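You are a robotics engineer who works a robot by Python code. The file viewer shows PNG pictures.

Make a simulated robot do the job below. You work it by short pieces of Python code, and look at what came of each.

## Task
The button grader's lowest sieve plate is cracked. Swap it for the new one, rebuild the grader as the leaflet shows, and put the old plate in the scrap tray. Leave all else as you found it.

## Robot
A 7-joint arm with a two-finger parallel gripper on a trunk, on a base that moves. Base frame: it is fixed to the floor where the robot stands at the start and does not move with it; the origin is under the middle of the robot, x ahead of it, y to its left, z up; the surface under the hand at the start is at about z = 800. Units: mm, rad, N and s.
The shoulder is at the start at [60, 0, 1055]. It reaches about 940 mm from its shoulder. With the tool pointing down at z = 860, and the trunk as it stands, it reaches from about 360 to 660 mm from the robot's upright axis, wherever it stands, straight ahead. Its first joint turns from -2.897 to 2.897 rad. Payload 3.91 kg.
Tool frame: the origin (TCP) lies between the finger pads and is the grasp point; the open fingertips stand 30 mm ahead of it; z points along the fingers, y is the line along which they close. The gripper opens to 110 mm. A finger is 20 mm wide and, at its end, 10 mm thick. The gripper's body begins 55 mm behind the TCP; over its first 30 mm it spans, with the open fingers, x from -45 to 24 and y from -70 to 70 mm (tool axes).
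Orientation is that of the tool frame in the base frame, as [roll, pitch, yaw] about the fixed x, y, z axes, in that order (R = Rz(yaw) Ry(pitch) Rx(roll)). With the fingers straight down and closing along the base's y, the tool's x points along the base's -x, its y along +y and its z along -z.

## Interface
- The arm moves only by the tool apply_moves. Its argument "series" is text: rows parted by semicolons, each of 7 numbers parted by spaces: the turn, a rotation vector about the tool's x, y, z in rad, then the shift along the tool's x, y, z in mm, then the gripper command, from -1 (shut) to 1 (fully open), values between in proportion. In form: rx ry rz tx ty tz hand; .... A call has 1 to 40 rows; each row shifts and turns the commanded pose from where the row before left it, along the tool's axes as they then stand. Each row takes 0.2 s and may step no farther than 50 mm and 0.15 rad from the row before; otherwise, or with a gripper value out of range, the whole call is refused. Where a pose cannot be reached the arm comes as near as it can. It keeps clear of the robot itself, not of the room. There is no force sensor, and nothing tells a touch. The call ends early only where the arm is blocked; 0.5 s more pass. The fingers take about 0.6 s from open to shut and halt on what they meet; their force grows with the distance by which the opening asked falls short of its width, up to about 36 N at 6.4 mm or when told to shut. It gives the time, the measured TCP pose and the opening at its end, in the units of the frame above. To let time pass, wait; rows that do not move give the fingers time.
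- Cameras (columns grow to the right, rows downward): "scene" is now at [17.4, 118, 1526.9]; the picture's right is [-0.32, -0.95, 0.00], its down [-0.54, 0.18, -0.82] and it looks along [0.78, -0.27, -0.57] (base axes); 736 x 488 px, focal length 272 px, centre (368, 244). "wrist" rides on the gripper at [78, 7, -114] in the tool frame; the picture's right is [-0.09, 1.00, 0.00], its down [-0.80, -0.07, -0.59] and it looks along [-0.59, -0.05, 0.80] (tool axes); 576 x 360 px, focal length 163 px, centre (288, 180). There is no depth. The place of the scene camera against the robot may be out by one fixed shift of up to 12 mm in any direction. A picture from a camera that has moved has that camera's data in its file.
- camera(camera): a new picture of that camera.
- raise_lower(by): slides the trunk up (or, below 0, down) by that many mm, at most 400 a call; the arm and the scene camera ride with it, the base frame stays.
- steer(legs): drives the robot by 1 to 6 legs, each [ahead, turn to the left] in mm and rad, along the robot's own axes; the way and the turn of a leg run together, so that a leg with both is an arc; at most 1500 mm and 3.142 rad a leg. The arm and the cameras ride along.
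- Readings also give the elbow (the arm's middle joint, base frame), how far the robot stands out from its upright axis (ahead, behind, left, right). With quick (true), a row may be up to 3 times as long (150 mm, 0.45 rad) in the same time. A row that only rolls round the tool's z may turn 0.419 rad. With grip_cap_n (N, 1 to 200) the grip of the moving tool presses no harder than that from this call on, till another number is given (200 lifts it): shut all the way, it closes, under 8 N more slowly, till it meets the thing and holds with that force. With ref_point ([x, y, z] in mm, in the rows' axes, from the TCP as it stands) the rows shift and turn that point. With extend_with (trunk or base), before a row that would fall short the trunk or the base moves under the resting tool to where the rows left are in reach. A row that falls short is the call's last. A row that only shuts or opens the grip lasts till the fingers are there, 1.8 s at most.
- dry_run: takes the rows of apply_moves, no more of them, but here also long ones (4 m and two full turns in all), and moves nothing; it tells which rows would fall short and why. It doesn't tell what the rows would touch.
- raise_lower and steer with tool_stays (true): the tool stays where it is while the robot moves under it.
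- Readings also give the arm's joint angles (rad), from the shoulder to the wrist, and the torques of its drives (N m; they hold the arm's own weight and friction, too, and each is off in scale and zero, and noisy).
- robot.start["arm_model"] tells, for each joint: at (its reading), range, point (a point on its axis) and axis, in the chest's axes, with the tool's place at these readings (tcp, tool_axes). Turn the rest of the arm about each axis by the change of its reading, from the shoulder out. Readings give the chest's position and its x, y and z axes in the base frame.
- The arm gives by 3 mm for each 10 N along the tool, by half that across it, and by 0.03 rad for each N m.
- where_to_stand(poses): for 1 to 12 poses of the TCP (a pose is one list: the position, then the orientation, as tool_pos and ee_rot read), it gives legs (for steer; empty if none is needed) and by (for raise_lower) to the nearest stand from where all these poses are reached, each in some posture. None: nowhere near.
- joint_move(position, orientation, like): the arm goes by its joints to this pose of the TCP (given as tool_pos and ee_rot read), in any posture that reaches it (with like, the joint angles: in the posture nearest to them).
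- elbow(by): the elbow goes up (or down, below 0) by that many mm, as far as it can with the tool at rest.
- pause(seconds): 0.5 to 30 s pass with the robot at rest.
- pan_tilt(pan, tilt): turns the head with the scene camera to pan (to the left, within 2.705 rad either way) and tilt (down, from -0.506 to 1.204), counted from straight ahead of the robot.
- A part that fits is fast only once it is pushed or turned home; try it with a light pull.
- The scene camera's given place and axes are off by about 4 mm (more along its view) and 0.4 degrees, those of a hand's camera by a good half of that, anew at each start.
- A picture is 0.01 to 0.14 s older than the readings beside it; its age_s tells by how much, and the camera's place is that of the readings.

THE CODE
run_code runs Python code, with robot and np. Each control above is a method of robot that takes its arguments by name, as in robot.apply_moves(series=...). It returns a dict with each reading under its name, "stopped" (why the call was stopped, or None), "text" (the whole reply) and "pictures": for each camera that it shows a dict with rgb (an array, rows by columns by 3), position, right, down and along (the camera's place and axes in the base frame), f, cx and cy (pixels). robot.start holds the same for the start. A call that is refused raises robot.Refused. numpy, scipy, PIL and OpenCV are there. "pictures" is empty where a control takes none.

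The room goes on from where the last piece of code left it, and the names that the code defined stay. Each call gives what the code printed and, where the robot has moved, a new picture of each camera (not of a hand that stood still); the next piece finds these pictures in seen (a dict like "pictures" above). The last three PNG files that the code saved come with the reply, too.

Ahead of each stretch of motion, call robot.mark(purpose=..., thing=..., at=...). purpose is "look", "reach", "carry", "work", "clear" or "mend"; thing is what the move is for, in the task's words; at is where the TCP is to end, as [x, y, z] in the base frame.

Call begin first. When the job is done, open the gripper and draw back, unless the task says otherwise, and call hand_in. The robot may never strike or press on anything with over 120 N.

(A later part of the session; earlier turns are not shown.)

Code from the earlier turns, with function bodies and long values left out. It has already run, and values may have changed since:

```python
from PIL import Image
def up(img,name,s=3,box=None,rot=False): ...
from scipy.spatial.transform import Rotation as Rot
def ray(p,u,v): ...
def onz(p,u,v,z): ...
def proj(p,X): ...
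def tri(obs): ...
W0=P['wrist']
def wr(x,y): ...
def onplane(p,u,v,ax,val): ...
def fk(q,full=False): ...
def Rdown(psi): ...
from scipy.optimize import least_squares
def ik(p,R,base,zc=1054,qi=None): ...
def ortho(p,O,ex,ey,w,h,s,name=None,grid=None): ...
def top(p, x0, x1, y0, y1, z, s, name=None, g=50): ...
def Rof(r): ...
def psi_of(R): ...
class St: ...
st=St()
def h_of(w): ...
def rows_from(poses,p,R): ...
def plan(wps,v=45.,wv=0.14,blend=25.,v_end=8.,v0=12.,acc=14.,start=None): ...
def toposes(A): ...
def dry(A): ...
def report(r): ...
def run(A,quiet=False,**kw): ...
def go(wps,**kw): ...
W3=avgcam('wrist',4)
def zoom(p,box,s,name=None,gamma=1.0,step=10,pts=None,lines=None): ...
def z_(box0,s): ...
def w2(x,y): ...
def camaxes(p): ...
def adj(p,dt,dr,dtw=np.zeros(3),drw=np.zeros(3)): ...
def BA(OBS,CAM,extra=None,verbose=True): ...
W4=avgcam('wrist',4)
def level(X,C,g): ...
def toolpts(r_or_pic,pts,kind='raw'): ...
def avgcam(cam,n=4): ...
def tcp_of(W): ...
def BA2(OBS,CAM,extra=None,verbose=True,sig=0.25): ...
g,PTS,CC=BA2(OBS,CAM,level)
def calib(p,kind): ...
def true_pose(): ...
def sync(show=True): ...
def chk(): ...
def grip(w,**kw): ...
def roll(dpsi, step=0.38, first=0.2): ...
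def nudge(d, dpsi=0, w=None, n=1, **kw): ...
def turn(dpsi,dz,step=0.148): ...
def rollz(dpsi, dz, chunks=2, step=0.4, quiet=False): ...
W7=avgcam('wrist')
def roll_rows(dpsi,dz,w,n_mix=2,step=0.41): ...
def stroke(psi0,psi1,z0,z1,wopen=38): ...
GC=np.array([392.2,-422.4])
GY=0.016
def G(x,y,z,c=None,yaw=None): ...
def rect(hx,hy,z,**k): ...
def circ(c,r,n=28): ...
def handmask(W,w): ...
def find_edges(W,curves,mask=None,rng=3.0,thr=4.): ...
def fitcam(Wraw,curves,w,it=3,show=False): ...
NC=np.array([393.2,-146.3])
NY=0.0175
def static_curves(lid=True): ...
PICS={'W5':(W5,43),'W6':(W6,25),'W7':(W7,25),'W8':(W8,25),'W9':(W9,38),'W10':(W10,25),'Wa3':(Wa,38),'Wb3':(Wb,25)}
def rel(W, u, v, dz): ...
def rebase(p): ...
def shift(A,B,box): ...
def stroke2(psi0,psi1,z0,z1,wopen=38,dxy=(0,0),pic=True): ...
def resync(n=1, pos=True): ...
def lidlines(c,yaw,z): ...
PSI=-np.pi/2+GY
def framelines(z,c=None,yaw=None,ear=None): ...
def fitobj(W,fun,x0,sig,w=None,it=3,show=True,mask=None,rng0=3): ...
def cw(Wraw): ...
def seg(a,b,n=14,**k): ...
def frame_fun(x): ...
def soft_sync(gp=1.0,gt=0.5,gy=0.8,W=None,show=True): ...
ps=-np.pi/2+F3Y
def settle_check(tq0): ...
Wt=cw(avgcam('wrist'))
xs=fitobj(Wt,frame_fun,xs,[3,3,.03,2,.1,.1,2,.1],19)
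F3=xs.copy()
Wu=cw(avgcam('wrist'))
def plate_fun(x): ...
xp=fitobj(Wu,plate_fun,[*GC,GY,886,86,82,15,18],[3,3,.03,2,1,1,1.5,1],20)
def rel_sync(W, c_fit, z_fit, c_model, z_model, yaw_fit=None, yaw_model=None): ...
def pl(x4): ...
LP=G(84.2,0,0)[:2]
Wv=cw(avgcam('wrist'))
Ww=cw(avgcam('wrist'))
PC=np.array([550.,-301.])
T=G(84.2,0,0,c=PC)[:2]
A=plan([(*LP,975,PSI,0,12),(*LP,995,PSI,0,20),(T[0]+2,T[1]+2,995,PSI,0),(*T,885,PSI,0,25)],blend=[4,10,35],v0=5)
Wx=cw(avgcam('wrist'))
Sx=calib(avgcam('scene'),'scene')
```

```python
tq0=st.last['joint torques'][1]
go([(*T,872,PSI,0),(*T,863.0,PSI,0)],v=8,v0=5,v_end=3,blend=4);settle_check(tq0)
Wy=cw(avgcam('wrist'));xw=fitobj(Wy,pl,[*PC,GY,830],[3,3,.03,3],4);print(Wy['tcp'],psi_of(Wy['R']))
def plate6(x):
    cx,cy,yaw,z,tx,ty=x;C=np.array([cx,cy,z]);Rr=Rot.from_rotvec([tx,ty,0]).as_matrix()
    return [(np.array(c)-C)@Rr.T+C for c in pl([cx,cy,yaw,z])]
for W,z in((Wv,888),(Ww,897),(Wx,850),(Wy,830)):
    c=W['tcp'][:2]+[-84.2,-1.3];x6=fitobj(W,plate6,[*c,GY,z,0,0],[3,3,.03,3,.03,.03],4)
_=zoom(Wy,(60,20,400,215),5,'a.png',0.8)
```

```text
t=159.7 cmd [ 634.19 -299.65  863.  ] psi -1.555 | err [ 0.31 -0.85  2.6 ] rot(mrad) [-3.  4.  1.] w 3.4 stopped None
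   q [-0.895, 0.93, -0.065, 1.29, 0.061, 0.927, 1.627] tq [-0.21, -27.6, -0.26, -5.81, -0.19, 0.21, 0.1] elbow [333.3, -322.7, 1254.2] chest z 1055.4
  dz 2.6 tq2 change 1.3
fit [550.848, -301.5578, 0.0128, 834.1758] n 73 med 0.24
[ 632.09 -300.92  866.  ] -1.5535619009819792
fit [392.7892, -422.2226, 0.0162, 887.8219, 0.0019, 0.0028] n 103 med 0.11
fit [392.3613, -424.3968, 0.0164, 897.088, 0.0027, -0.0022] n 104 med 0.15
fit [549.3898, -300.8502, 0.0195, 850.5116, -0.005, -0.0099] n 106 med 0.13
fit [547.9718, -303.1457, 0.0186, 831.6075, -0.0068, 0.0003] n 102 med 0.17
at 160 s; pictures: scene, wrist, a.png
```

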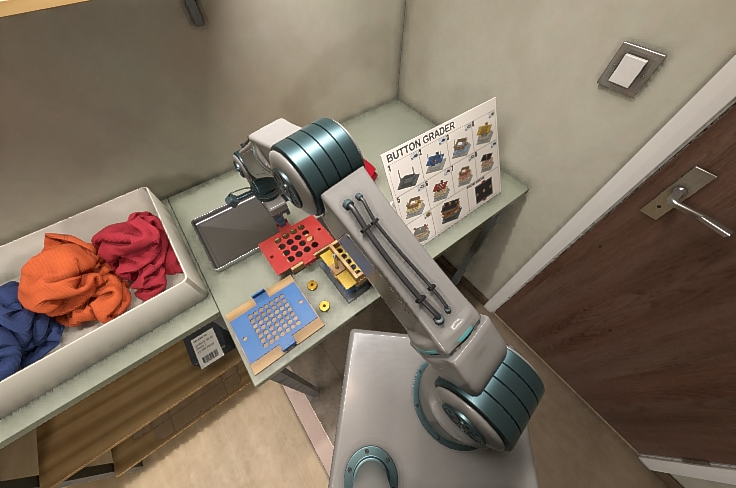

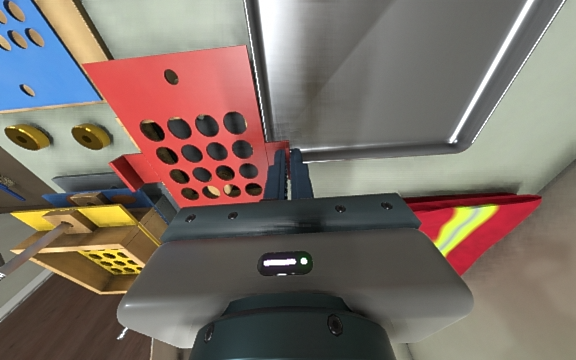

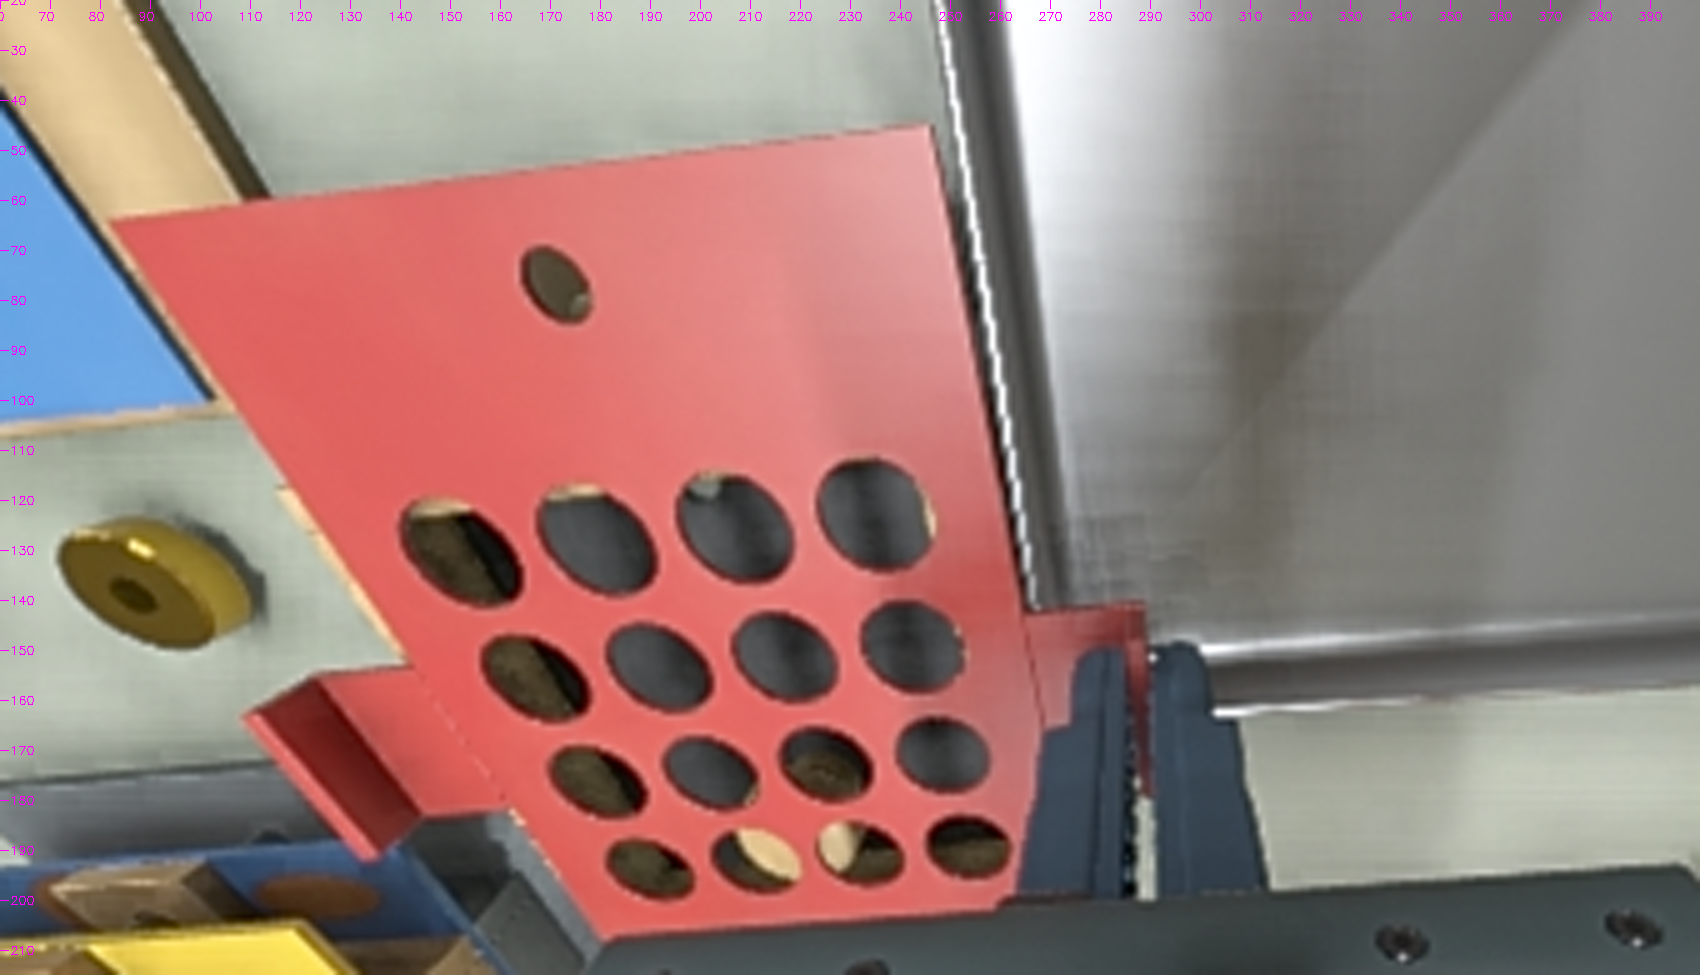

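```python
robot.mark(purpose="clear",thing="red plate",at=[*T,900])
grip(16)
Wz=cw(avgcam('wrist'));RED=fitobj(Wz,plate6,x6,[3,3,.03,3,.03,.03],16);print(Wz['tcp'])
soft_sync(gp=0.6,W=Wz)
def fr(x4): return frame_fun([*x4,62,54,x4[3]-17,16])
FW=G(-58,0,0)[:2]
robot.mark(purpose="reach",thing="second frame, by its near wall",at=[*FW,898])
A=plan([(*T,895,PSI,16),(T[0]-25,T[1]-12,965,PSI,17),(*FW,965,PSI,17),(*FW,930,PSI,17,15)],blend=[14,35,20]);print(len(A),dry(A));r=run(A)
W1=cw(avgcam('wrist'));xf=fitobj(W1,fr,[*GC,GY,883.6],[3,3,.03,3],17);print(W1['tcp'],psi_of(W1['R']))
_=zoom(W1,(230,20,470,220),6,'a.png',0.8,lines=fr(xf))
```

```text
grip -> 16.4 t 160.3 None
fit [548.435, -301.9425, 0.0167, 832.3175, -0.0171, -0.0026] n 122 med 0.18
[ 632.59 -299.82  865.77]
sync d [-0.89 -0.46  2.19] [-4.8  3.6  0.3]
12 every row is in reach
t=163.2 cmd [ 334.21 -423.33  930.  ] psi -1.555 | err [ 1.19 -0.77  0.9 ] rot(mrad) [ 3. -2. -1.] w 16.4 stopped None
   q [-0.695, 0.225, -0.124, 2.386, 0.063, 0.531, 1.328] tq [-0.01, -13.5, 0.1, -4.01, -0.08, 0.0, 0.04] elbow [130.1, -379.3, 1415.6] chest z 1055.3
fit [393.0536, -422.7497, 0.0173, 884.4655] n 215 med 0.17
[ 335.47 -423.48  930.5 ] -1.553946788728766
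at 163 s; pictures: scene, wrist, a.png
```

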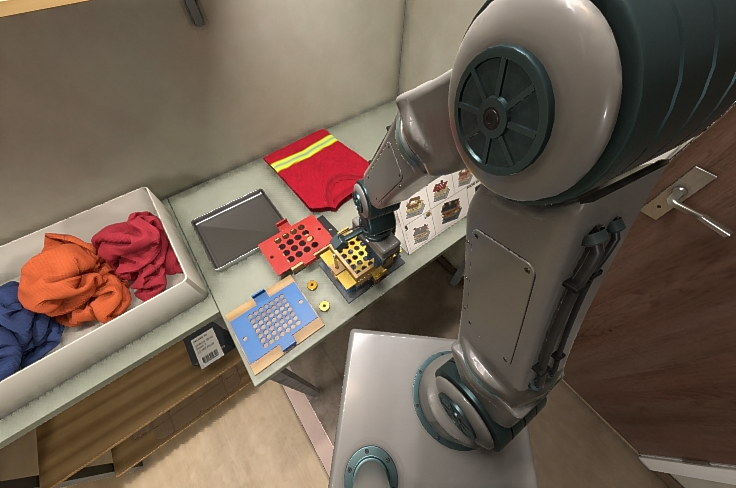

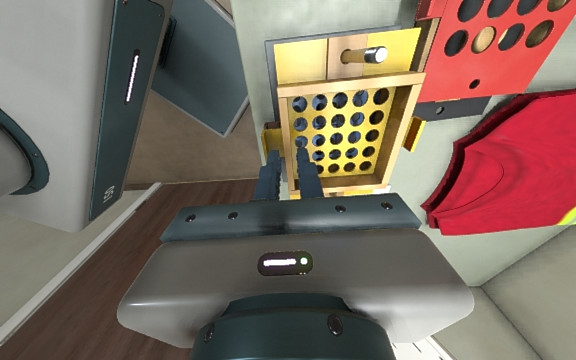

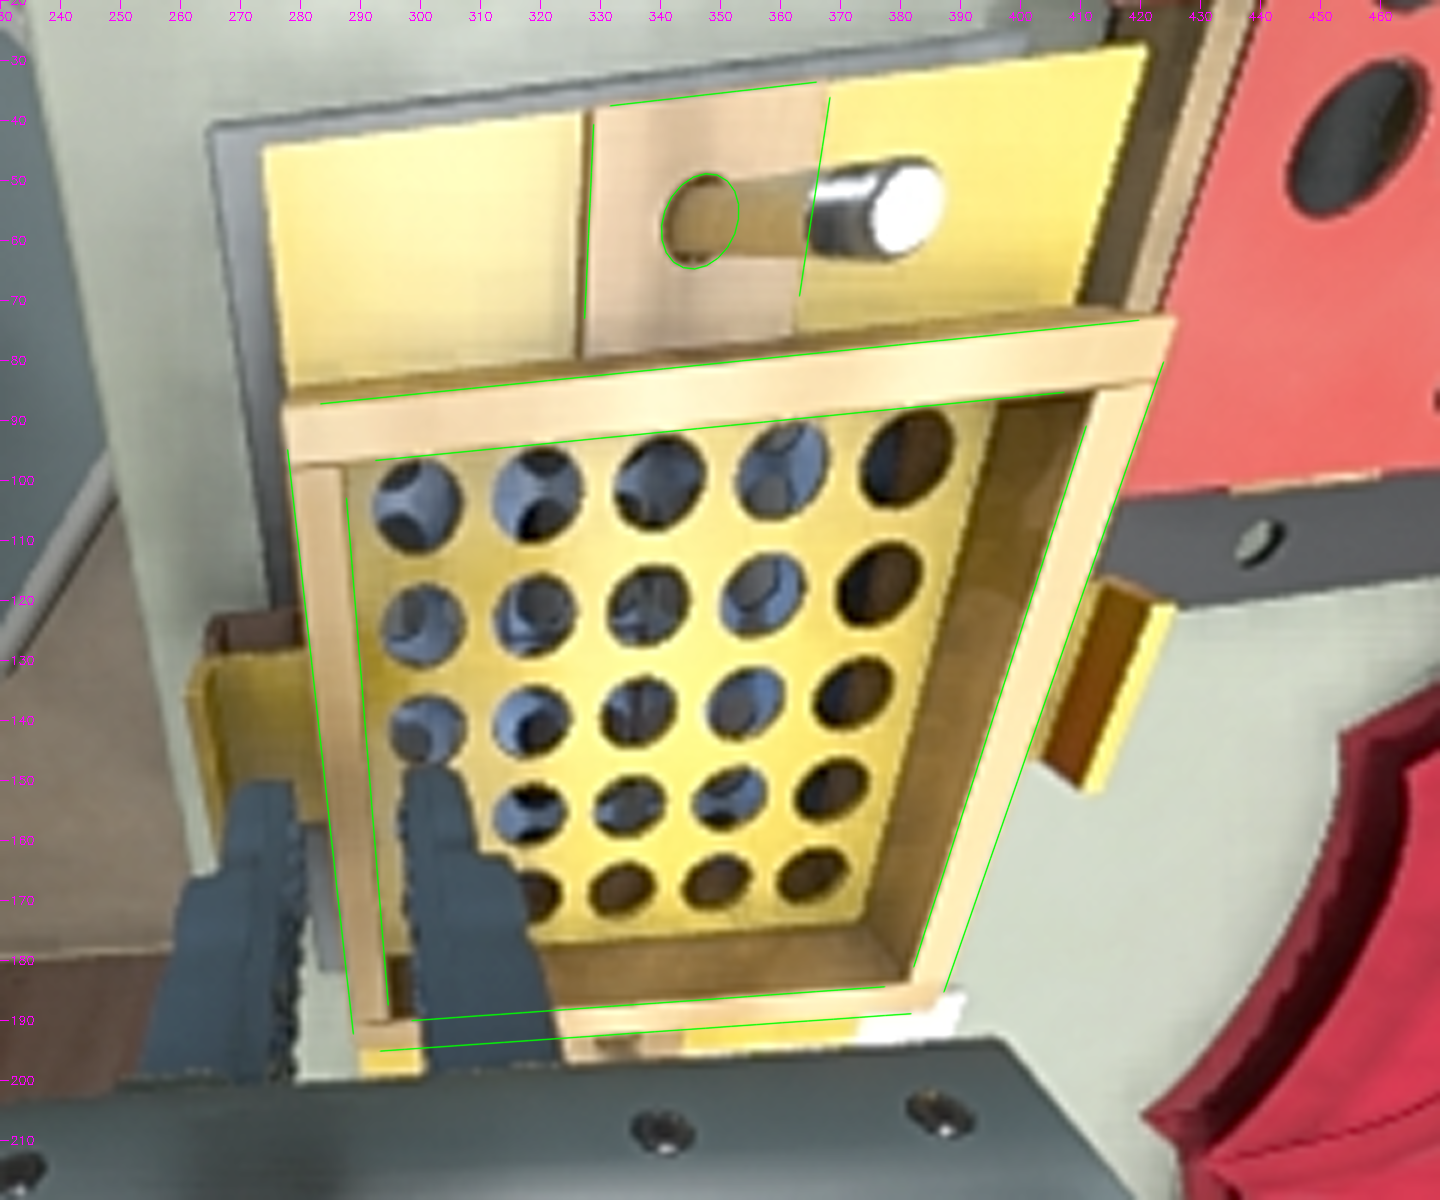

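```python
PICS['W1']=(W1['raw'],17)
rel_sync(W1,xf[:2],xf[3],GC,883.6)
go([(*FW,914,PSI,17),(*FW,897.5,PSI,17)],v=12,v_end=4,blend=5)
grip(0)
W1b=cw(avgcam('wrist'));xf=fitobj(W1b,fr,[*GC,GY,883.6],[3,3,.03,3],8);print(W1b['tcp'],psi_of(W1b['R']));hF=W1b['tcp'][2]-xf[3]
PC=np.array([549.,-302.]);T=G(-58,0,0,c=PC)[:2]
robot.mark(purpose="carry",thing="second frame, onto the pile",at=[*T,872])
A=plan([(*FW,978,PSI,0,13),(*FW,998,PSI,0,20),(T[0],T[1]+1,998,PSI,0),(*T,898,PSI,0,25)],blend=[4,10,35],v0=4);print(len(A),dry(A));r=run(A)
W1c=cw(avgcam('wrist'));xf=fitobj(W1c,fr,[*(W1c['tcp'][:2]+[58,1]),GY,W1c['tcp'][2]-hF],[3,3,.03,3],8);print(W1c['tcp'],hF)
_=zoom(W1c,(220,0,520,220),5,'a.png',0.8)
```

```text
rel_sync d [ 0.41  0.19 -0.36]
t=164.2 cmd [ 334.21 -423.33  897.5 ] psi -1.555 | err [ 1.09 -0.37 -2.3 ] rot(mrad) [ 3. -2. -1.] w 16.4 stopped None
   q [-0.679, 0.314, -0.108, 2.409, 0.091, 0.421, 1.3] tq [-0.5, -14.81, 0.11, -3.59, 0.0, 0.12, 0.09] elbow [162.5, -381.9, 1405.8] chest z 1055.3
grip -> 6.9 t 164.8 None
fit [391.8745, -423.0808, 0.0172, 884.6801] n 149 med 0.16
[ 333.57 -423.28  896.77] -1.555204287093506
16 every row is in reach
t=168.5 cmd [ 491.01 -302.93  898.  ] psi -1.555 | err [ 0.59 -0.87 -3.1 ] rot(mrad) [ 3. -1. -1.] w 6.9 stopped None
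   q [-0.897, 0.583, -0.017, 1.89, 0.021, 0.667, 1.672] tq [0.03, -22.54, 0.24, -5.02, -0.1, 0.09, 0.04] elbow [249.5, -332.7, 1351.4] chest z 1055.3
fit [550.4137, -302.6219, 0.0174, 882.194] n 157 med 0.15
[ 492.16 -302.88  894.68] 12.08708118306754
at 168 s; pictures: scene, wrist, a.png
```

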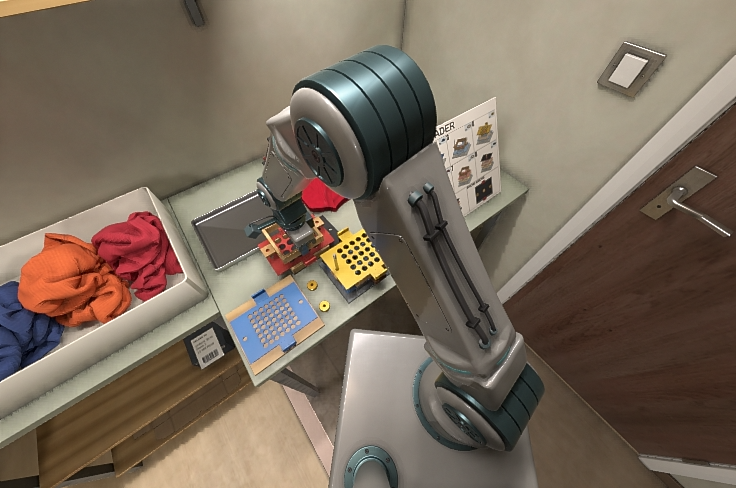

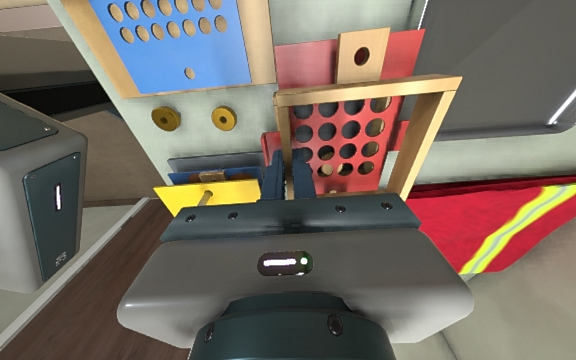

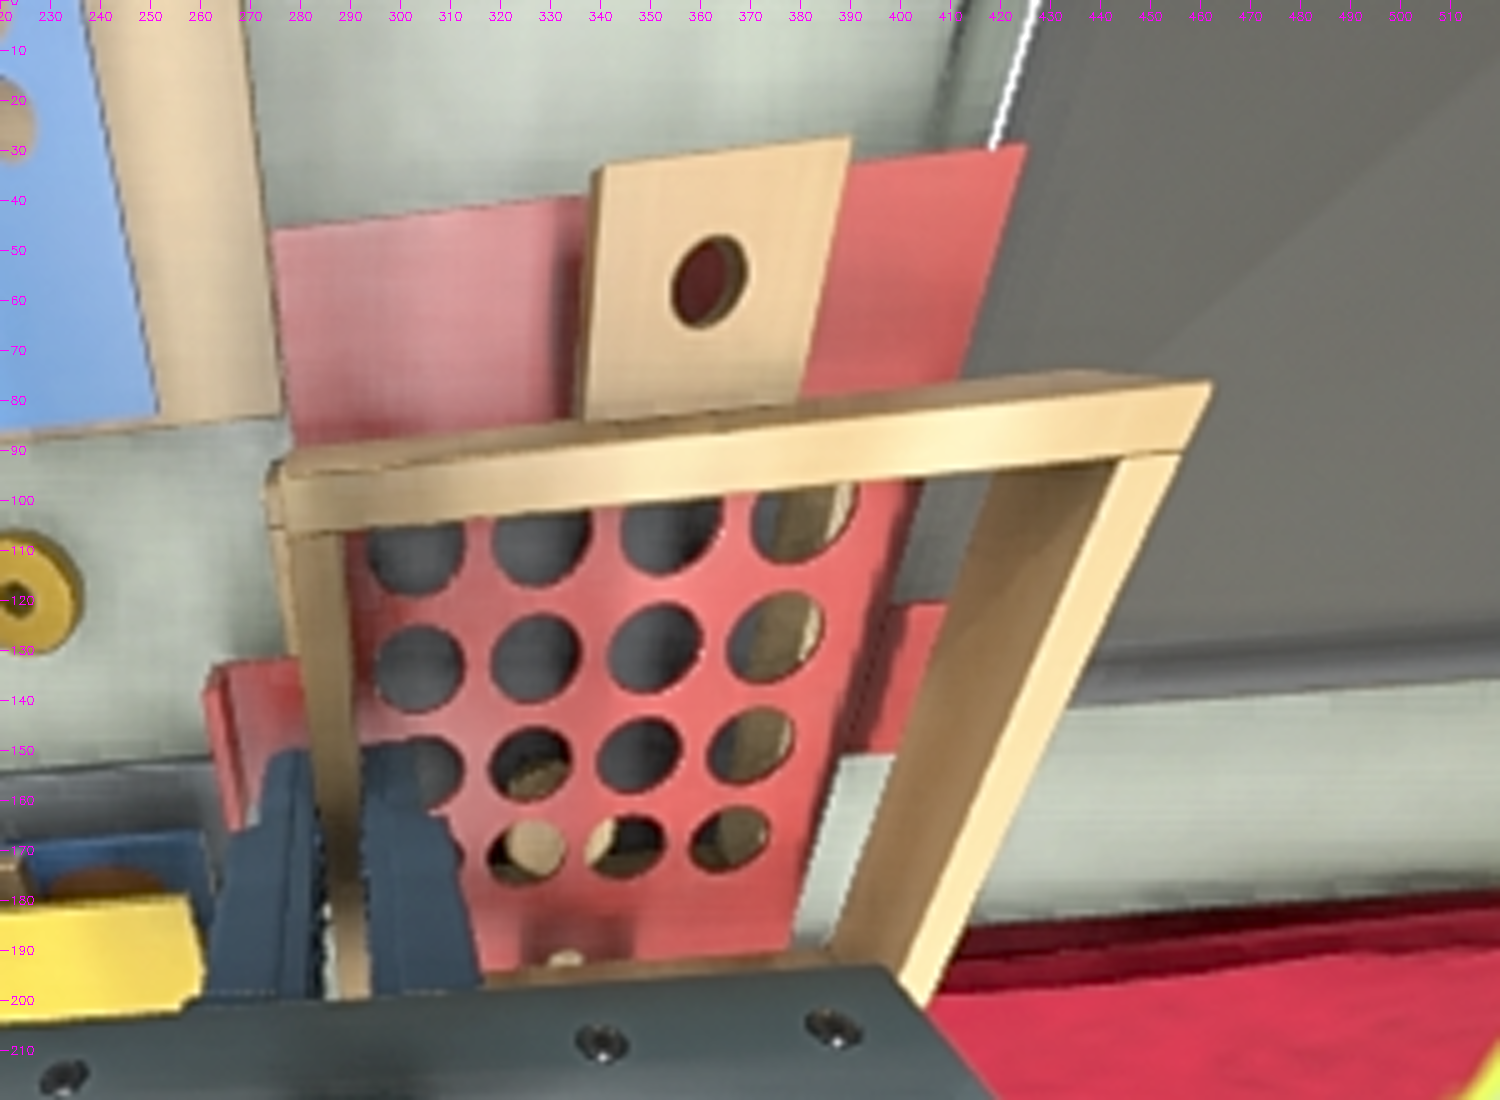

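```python
tq0=st.last['joint torques'][1]
go([(*T,883,PSI,0),(*T,873.3,PSI,0)],v=8,v0=5,v_end=3,blend=4);settle_check(tq0)
robot.mark(purpose="clear",thing="second frame",at=[*T,905])
grip(17)
def frame6(x):
    cx,cy,yaw,z,tx,ty=x;C=np.array([cx,cy,z]);Rr=Rot.from_rotvec([tx,ty,0]).as_matrix()
    return [(np.array(c)-C)@Rr.T+C for c in fr([cx,cy,yaw,z])]
W1d=cw(avgcam('wrist'));F2=fitobj(W1d,frame6,[*(W1d['tcp'][:2]+[58,1]),GY,W1d['tcp'][2]-hF,0,0],[3,3,.03,3,.03,.03],17);print(W1d['tcp'])
soft_sync(gp=0.7,W=W1d)
robot.mark(purpose="reach",thing="yellow plate, by its far lip",at=[*LP,892])
A=plan([(*T,900,PSI,17),(T[0]-2,T[1]-18,935,PSI,18),(*LP,935,PSI,18),(*LP,916,PSI,18,12)],blend=[10,22,10]);print(dry(A));r=run(A)
W2a=cw(avgcam('wrist'));xp=fitobj(W2a,pl,[*GC,GY,858],[3,3,.03,3],18);print(W2a['tcp'],psi_of(W2a['R']))
_=zoom(W2a,(100,20,420,220),5,'a.png',0.8,lines=pl(xp))
```

```text
t=169.7 cmd [ 491.01 -302.93  873.3 ] psi -1.555 | err [ 0.69 -0.77 -1.1 ] rot(mrad) [ 3. -1. -1.] w 6.9 stopped None
   q [-0.897, 0.627, -0.017, 1.897, 0.024, 0.618, 1.67] tq [0.14, -23.17, 0.23, -4.86, -0.04, -0.05, 0.05] elbow [258.9, -332.1, 1341.3] chest z 1055.3
  dz -1.1 tq2 change -0.6
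grip -> 17.1 t 170.2 None
fit [548.6701, -303.5678, 0.0161, 854.398, -0.0121, -0.0135] n 182 med 0.16
[ 490.87 -303.81  871.7 ]
sync d [ 0.38 -0.83 -1.4 ] [ 2.8  0.2 -0.3]
every row is in reach
t=172.1 cmd [ 476.39 -421.05  916.  ] psi -1.555 | err [-1.89  0.65  2.2 ] rot(mrad) [ 3. -2. -1.] w 17.8 stopped None
   q [-0.67, 0.508, -0.044, 1.946, 0.038, 0.686, 1.41] tq [-0.68, -20.78, -0.02, -4.88, -0.16, 0.12, 0.11] elbow [225.3, -388.0, 1368.9] chest z 1055.3
fit [393.0272, -422.1875, 0.0158, 860.6026] n 127 med 0.20
[ 475.25 -420.33  918.38] -1.5553633253623125
at 172 s; pictures: scene, wrist, a.png
```

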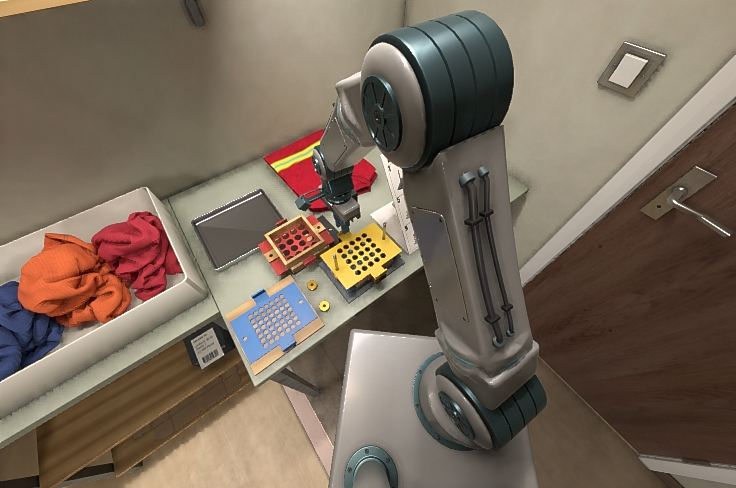

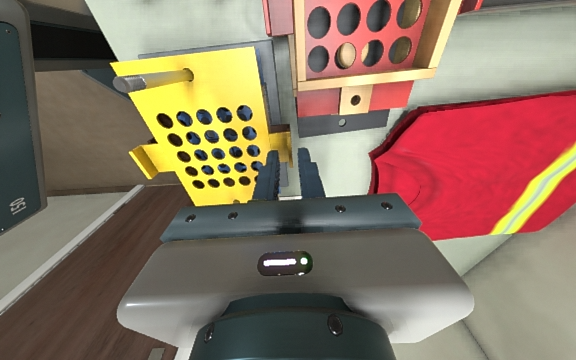

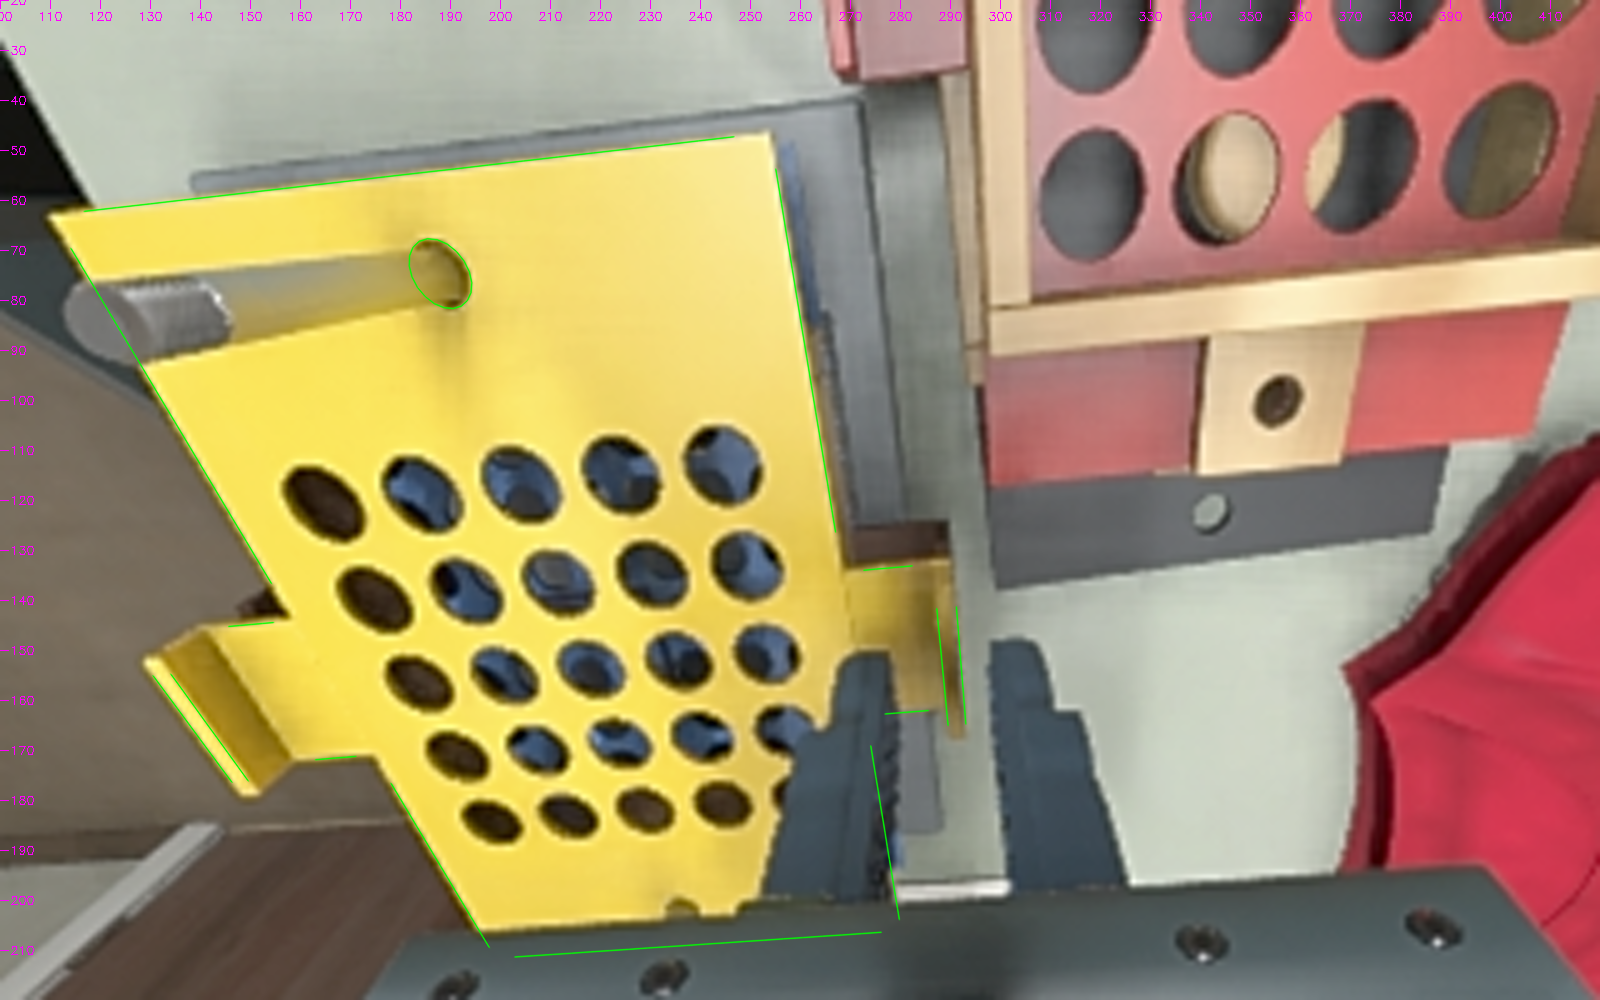

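```python
PICS.update({'W2a':(W2a['raw'],18),'W1b':(W1b['raw'],7),'W0':(W0,110),'W3':(W3,80),'W4':(W4,48)})
def model(m):
    cx,cy,yaw,zr,pit,tp,tl,nx,ny,nyaw,nz,ex_,zrod,rs=m
    k=dict(c=(cx,cy),yaw=yaw);M={}
    M['lid']=rect(62+ex_,92+ex_,zr+pit-tp+tl,**k)
    M['F3']=rect(62+ex_,62+ex_,zr+pit-tp,**k)+rect(54-ex_,54-ex_,zr+pit-tp,**k)
    M['F2']=rect(62+ex_,62+ex_,zr-tp,**k)+rect(54-ex_,54-ex_,zr-tp,**k)
    def P_(z,k):
        c=[seg((-62,92+ex_,z),(62,92+ex_,z),20,**k),seg((-62,-92-ex_,z),(62,-92-ex_,z),20,**k)]
        for s in(-1,1): c+=[seg((s*(62+ex_),92,z),(s*(62+ex_),22,z),**k),seg((s*(62+ex_),-92,z),(s*(62+ex_),-22,z),**k)]
        return c
    M['red']=P_(zr,k);M['yel']=P_(zr-pit,k);M['new']=P_(nz,dict(c=(nx,ny),yaw=nyaw))
    M['redL']=M['red'][:1];M['yelL']=M['yel'][:1]
    return M
USE={'W0':['lid','new'],'W3':['lid','new'],'W4':['lid','new'],'W5':['lid','new'],'W7':['lid'],'W8':['lid','new'],'W9':['lid','new'],'Wa4':['lid','new'],'Wb5':['lid','new'],
     'Wf':['lid'],'Wg':['lid'],'Wj':['lid','new'],'Wk':['lid','new'],'Wo':['F3'],'Wu':['red'],'Wv':['red'],'W1':['F2'],'W2a':['yel'],'Wd':['new'],'We':['new'],'Wi':['new'],'Wl':['new']}
keys=list(USE)
m0=np.array([*GC,GY,886.4,28.5,2.5,5,*NC,NY,805.5,0,932,0.]);ms=np.array([3,3,.01,4,1,1,1,3,3,.01,4,.4,1,1])
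def camk(k,gg,pc):
    Wraw=PICS[k][0];W=adj(Wraw,gg[:3],gg[3:6]/1000);W['f']=Wraw['f']+gg[6];p0,R0=tcp_of(Wraw)
    Rw=Rot.from_rotvec(pc[3:]/1000).as_matrix();W['position']=p0+pc[:3]+Rw@(W['position']-p0)
    for a_ in('right','down','along'): W[a_]=Rw@W[a_]
    W['raw']=Wraw;return W
xg=np.r_[g[:6],g[15],m0,np.zeros(6*len(keys))]
for it in range(3):
    gg,m,pcs=xg[:7],xg[7:21],xg[21:].reshape(-1,6);M=model(m);D=[]
    for i,k in enumerate(keys):
        W=camk(k,gg,pcs[i]);cv=sum([M[n] for n in USE[k]],[]);E=find_edges(W,cv,handmask(W,PICS[k][1]),rng=2.5 if it==0 else 1.5,thr=8)
        off=np.cumsum([0]+[len(c) for c in cv]);D.append((np.array([off[e[0]]+e[1] for e in E]),np.array([e[2] for e in E]),np.array([e[3] for e in E])))
    def f(x):
        gg,m,pcs=x[:7],x[7:21],x[21:].reshape(-1,6);M={n:np.vstack(c) for n,c in model(m).items()};res=[]
        for i,k in enumerate(keys):
            X=np.vstack([M[n] for n in USE[k]])[D[i][0]];r_=((proj(camk(k,gg,pcs[i]),X)-D[i][1])*D[i][2]).sum(1)/0.3
            res.append(np.sign(r_)*np.sqrt(np.log1p(r_**2))*0.35)
        f.res=res
        fing=[]
        for k,y,uv in [('W4',-23.9,(262.7,151.4)),('W4',23.9,(312.7,147.1)),('W3',39.9,(330.4,145.0)),('W0',-55,(231.9,154.2))]:
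            p_,R_=tcp_of(PICS[k][0]);fing.append((proj(camk(k,gg,np.zeros(6)),p_+R_@[10,y,30.])-uv)/[0.6,2])
        p_,R_=tcp_of(W7);fing.append((proj(camk('W7',gg,np.zeros(6)),p_+R_@[0,0,18.3])-[288.8,165.6])/[0.3,0.8]);f.fing=fing
        return np.r_[np.concatenate(res),gg[:3]/2.5,gg[3:6]/5,gg[6]/0.3,(m-m0)/ms,(pcs/[.8,.8,.8,1.3,1.3,1.3]).ravel(),np.ravel(fing)]
    s=least_squares(f,xg,x_scale=np.r_[np.ones(7),ms,np.ones(6*len(keys))],max_nfev=12);xg=s.x
f(xg);np.set_printoptions(precision=3)
print('mount',xg[:7],'old',g[:6],g[15]);print('model',xg[7:21]);print(np.round(f.fing,1).tolist())
np.set_printoptions(precision=2)
for i,k in enumerate(keys): print(k,xg[21:].reshape(-1,6)[i],len(D[i][0]))
```

```text
mount [-1.227 -2.333 -0.373 -2.526  2.377  2.789 -0.008] old [-1.387 -1.88  -0.761 -0.744  3.743  2.091] 0.009220636692976118
model [ 392.328 -422.479    0.016  887.446   27.49     2.949    5.428  393.149 -147.612    0.014  806.709   -0.04   932.      -0.   ]
[[1.0, 0.6], [-0.1, 0.7], [-1.5, 1.0], [0.1, 0.5], [-0.1, 0.2]]
W0 [-0.14 -0.04  0.13  0.26 -0.19 -0.28] 136
W3 [-0.07 -0.08  0.32  0.06 -0.38 -0.11] 99
W4 [ 0.16 -0.46 -0.85 -0.35  0.28  0.5 ] 141
W5 [-0.27  0.21 -0.45 -0.23 -0.26 -0.51] 123
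W7 [-0.19  0.35  0.59  0.03  0.05 -0.3 ] 39
W8 [-0.   -0.61 -0.34  0.53 -0.42 -0.93] 157
W9 [-0.48 -0.88 -1.23 -0.31  0.    0.01] 162
Wa4 [ 1.01  0.75 -0.3   0.47  0.02  0.63] 158
Wb5 [-0.41 -0.12  0.38  0.22  0.32  0.77] 147
Wf [ 0.9  -0.12 -0.12 -0.08 -0.1  -0.23] 57
Wg [ 0.43  0.32 -0.32 -0.12 -0.03  0.02] 47
Wj [-0.01  0.6   1.07 -0.34 -0.12 -0.24] 167
Wk [ 0.15 -0.35 -0.02 -0.52  0.06 -0.02] 152
Wo [ 0.48 -0.11  0.33 -0.03 -0.15 -0.08] 155
Wu [-0.05  0.42  0.51  0.05  0.22 -0.07] 58
Wv [-0.47 -0.23 -0.25 -0.02 -0.11  0.28] 54
W1 [-0.43  0.41  0.23  0.06 -0.01 -0.29] 155
W2a [-0.76 -0.2  -0.59  0.02 -0.19  0.32] 58
Wd [ 0.34 -0.17 -0.06 -0.05 -0.03  0.02] 48
We [ 0.07 -0.14  0.41  0.04  0.06  0.05] 47
Wi [ 0.22  0.02  0.03 -0.01 -0.03  0.03] 48
Wl [-0.49  0.52  0.44  0.67  0.28  0.41] 96
at 172 s; pictures: none, as the robot has not moved
```

```python
g[:6]=xg[:6];g[15]=xg[6];GC=xg[7:9].copy();GY=0.016;NC=xg[14:16].copy();NY=0.014
Z=dict(blue=831.4,F1=856.4,yel=859.4,F2=884.4,red=887.4,F3=912.4,lid=917.4,new=806.6,table=797.5)
LP=G(84.2,0,0)[:2];FW=G(-58,0,0)[:2]
for W,fn,x0,w in((Wz,plate6,RED,16),(W1d,frame6,F2,17),(Wt,frame6,[*F3[:4],0,0],19)): fitobj(cw(W['raw']),fn,x0,[3,3,.03,3,.03,.03],w)
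W2a=cw(W2a['raw']);xp=fitobj(W2a,pl,xp,[3,3,.03,3],18)
rel_sync(W2a,xp[:2],xp[3],GC,Z['yel'])
go([(*LP,904,PSI,17),(*LP,892.0,PSI,16)],v=12,v_end=4,blend=5)
grip(0)
W2b=cw(avgcam('wrist'));xv=fitobj(W2b,plate6,[*(W2b['tcp'][:2]+[-84.2,-1.3]),GY,W2b['tcp'][2]-33,0,0],[3,3,.03,3,.03,.03],4);print(W2b['tcp'],psi_of(W2b['R']));hP=W2b['tcp'][2]-xv[3]
_=zoom(W2b,(60,20,330,215),5,'b.png',0.8)
PC=np.array([549.5,-302.]);T=G(84.2,0,0,c=PC)[:2]
robot.mark(purpose="carry",thing="yellow plate, onto the pile",at=[*T,892])
A=plan([(*LP,975,PSI,0,13),(*LP,995,PSI,0,20),(T[0]+2,T[1]+2,995,PSI,0),(*T,915,PSI,0,25)],blend=[4,10,35],v0=4);print(len(A),dry(A));r=run(A)
W2c=cw(avgcam('wrist'));xw=fitobj(W2c,plate6,[*(W2c['tcp'][:2]+[-84.2,-1.3]),GY,W2c['tcp'][2]-hP-1,0,-.01],[3,3,.03,3,.03,.03],4);print(W2c['tcp'],hP)
_=zoom(W2c,(60,20,400,215),5,'a.png',0.8)
```

```text
fit [548.3777, -301.9442, 0.0153, 831.9876, -0.0191, -0.002] n 122 med 0.18
fit [548.6208, -303.7409, 0.0148, 853.8622, -0.0136, -0.0138] n 182 med 0.15
fit [543.9066, -310.6194, 0.0476, 826.0066, 0.0002, -0.0079] n 181 med 0.15
fit [392.9711, -422.2413, 0.0138, 860.3198] n 127 med 0.19
rel_sync d [-1.78  0.48  1.46]
t=173.2 cmd [ 476.52 -421.13  892.  ] psi -1.555 | err [1.08 0.03 1.4 ] rot(mrad) [ 1. -1. -1.] w 16.0 stopped None
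   q [-0.67, 0.56, -0.042, 1.944, 0.042, 0.635, 1.408] tq [-0.63, -20.68, 0.2, -4.83, -0.09, 0.17, 0.11] elbow [244.4, -387.7, 1355.6] chest z 1055.3
grip -> 3.5 t 173.8 None
fit [392.9671, -422.0601, 0.0143, 858.6421, 0.0041, 0.005] n 104 med 0.18
[ 477.   -420.26  892.33] -1.5549765092524799
16 every row is in reach
t=177.4 cmd [ 633.69 -300.65  915.  ] psi -1.555 | err [ 2.71 -0.85  0.6 ] rot(mrad) [ 1. -4. -1.] w 3.5 stopped None
   q [-0.871, 0.864, -0.028, 1.262, 0.026, 1.012, 1.646] tq [-0.37, -28.87, 0.05, -6.66, -0.02, 0.4, 0.09] elbow [318.9, -332.0, 1272.4] chest z 1055.3
fit [551.7569, -302.9855, 0.0159, 880.9292, -0.0004, 0.0021] n 106 med 0.15
[ 635.72 -301.09  915.94] 33.689621766767914
at 177 s; pictures: scene, wrist, b.png, a.png
```

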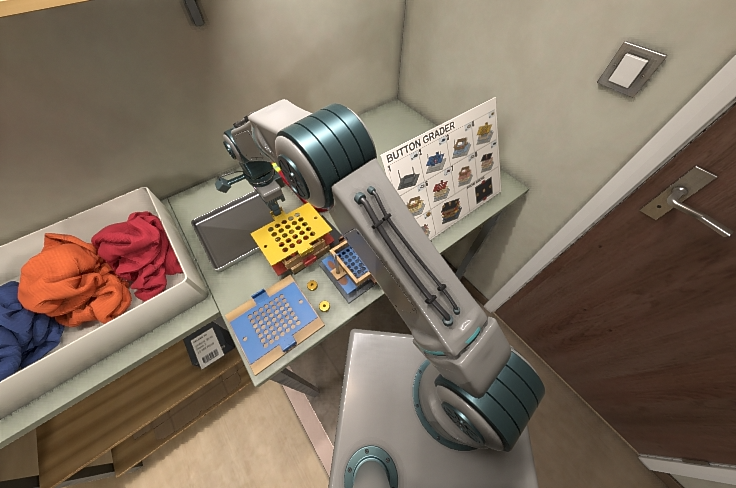

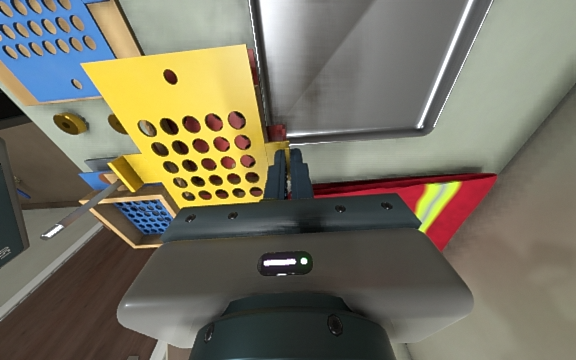

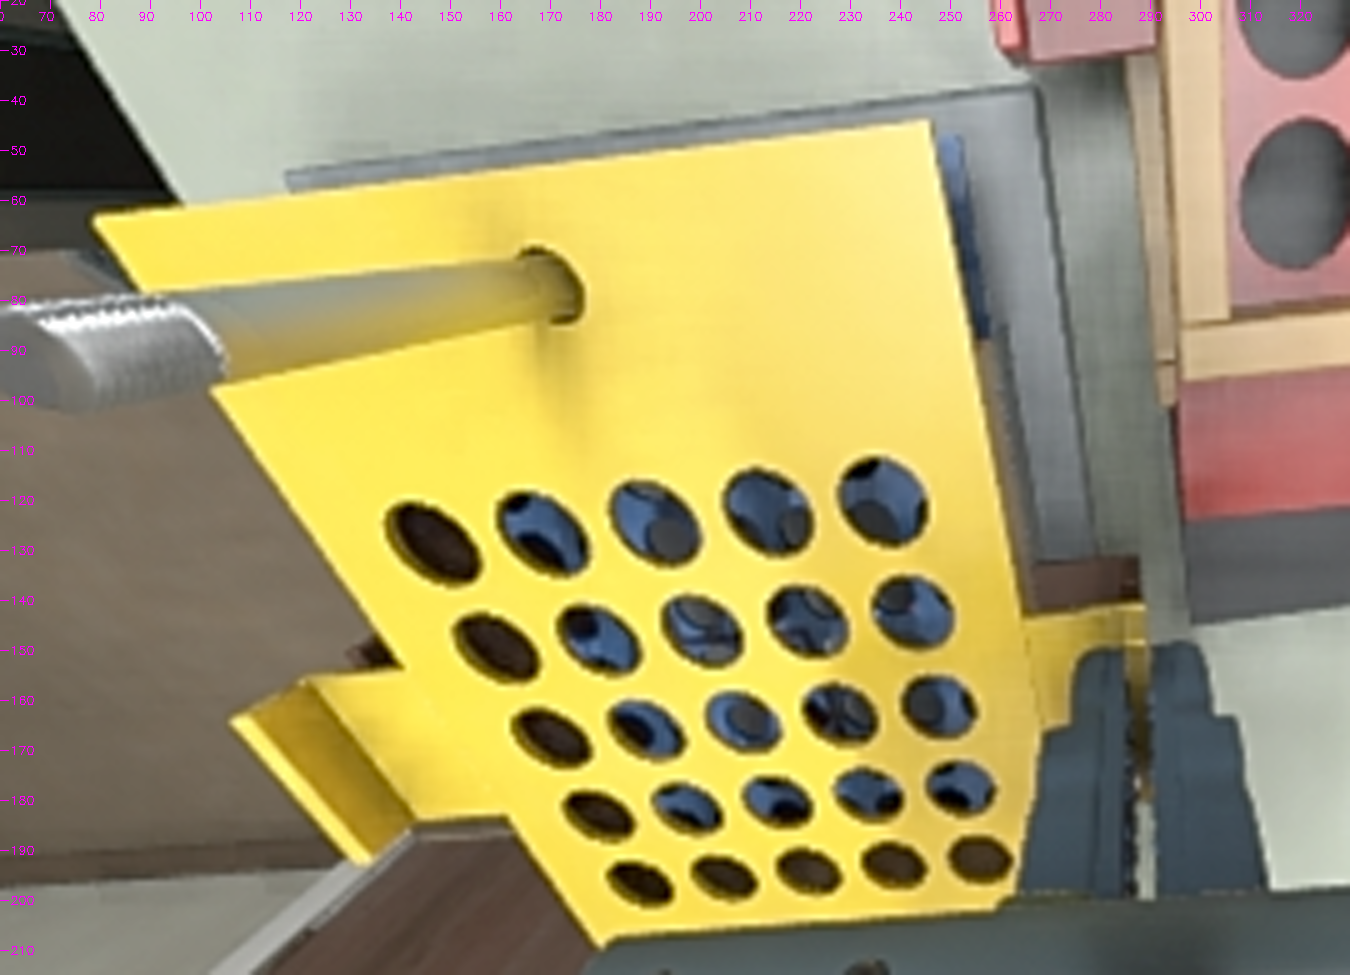

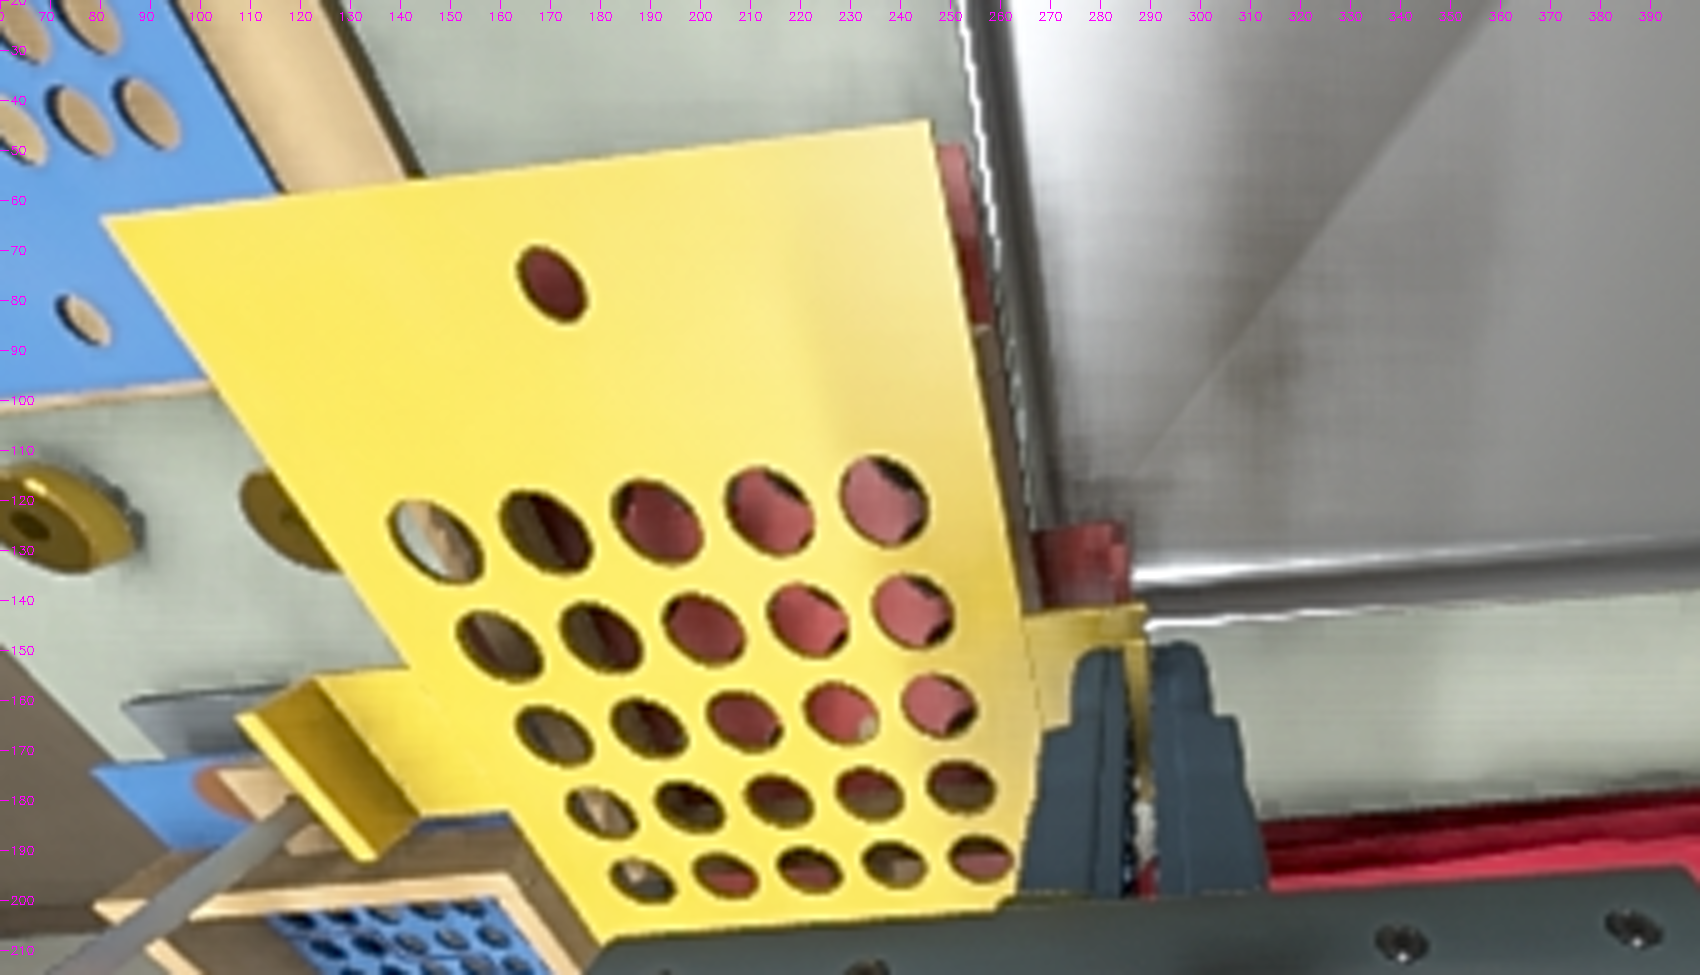

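```python
st.p=st.p+[2.0,-0.6,0.7]
tq0=st.last['joint torques'][1]
go([(*T,901,PSI,0),(*T,892.0,PSI,0)],v=8,v0=5,v_end=3,blend=4);settle_check(tq0)
W2d=cw(avgcam('wrist'));fitobj(W2d,plate6,[*(W2d['tcp'][:2]+[-84.2,-1.3]),GY,W2d['tcp'][2]-hP,0,0],[3,3,.03,3,.03,.03],4);print(W2d['tcp'])
robot.mark(purpose="clear",thing="yellow plate",at=[*T,925])
grip(16)
W2e=cw(avgcam('wrist'));YEL=fitobj(W2e,plate6,[*(W2e['tcp'][:2]+[-84.2,-1.3]),GY,W2e['tcp'][2]-hP,0,0],[3,3,.03,3,.03,.03],16);print(W2e['tcp'])
soft_sync(gp=0.6,W=W2e)
robot.mark(purpose="reach",thing="third frame, by its near wall",at=[*FW,870])
A=plan([(*T,920,PSI,16),(T[0]-25,T[1]-12,972,PSI,17),(*FW,970,PSI,17),(*FW,902,PSI,17,15)],blend=[12,30,25]);print(len(A),dry(A));r=run(A)
W3a=cw(avgcam('wrist'));xf=fitobj(W3a,fr,[*GC,GY,Z['F1']],[3,3,.03,3],17);print(W3a['tcp'],psi_of(W3a['R']))
_=zoom(W3a,(130,20,470,220),5,'a.png',0.8,lines=fr(xf))
```

```text
t=178.5 cmd [ 633.69 -300.65  892.  ] psi -1.555 | err [-0.69  1.05  1.  ] rot(mrad) [-2.  4.  2.] w 3.5 stopped None
   q [-0.874, 0.894, -0.03, 1.279, 0.026, 0.972, 1.648] tq [-0.32, -26.49, 0.08, -5.64, 0.0, 0.15, 0.1] elbow [325.2, -329.2, 1260.7] chest z 1055.4
  dz 1.0 tq2 change 2.4
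fit [548.2891, -301.5014, 0.0166, 858.2052, -0.004, 0.0217] n 106 med 0.17
[ 632.57 -299.46  891.96]
grip -> 16.1 t 179.1 None
fit [550.9895, -302.3473, 0.0149, 858.7106, 0.0554, 0.0323] n 87 med 0.35
[ 634.99 -300.46  892.81]
sync d [0.65 0.48 0.71] [ 3.1 -0.7  2.2]
14 every row is in reach
t=182.4 cmd [ 334.33 -423.41  902.  ] psi -1.555 | err [-2.83  1.61 -0.6 ] rot(mrad) [-2.  0. -1.] w 16.1 stopped None
   q [-0.658, 0.3, -0.077, 2.414, 0.051, 0.429, 1.344] tq [-0.44, -13.53, 0.27, -4.22, 0.01, 0.01, 0.1] elbow [152.8, -386.3, 1407.5] chest z 1055.3
fit [393.3149, -422.9622, 0.0156, 854.3931] n 193 med 0.14
[ 332.5  -422.04  898.7 ] -1.5542188941901915
at 182 s; pictures: scene, wrist, a.png
```

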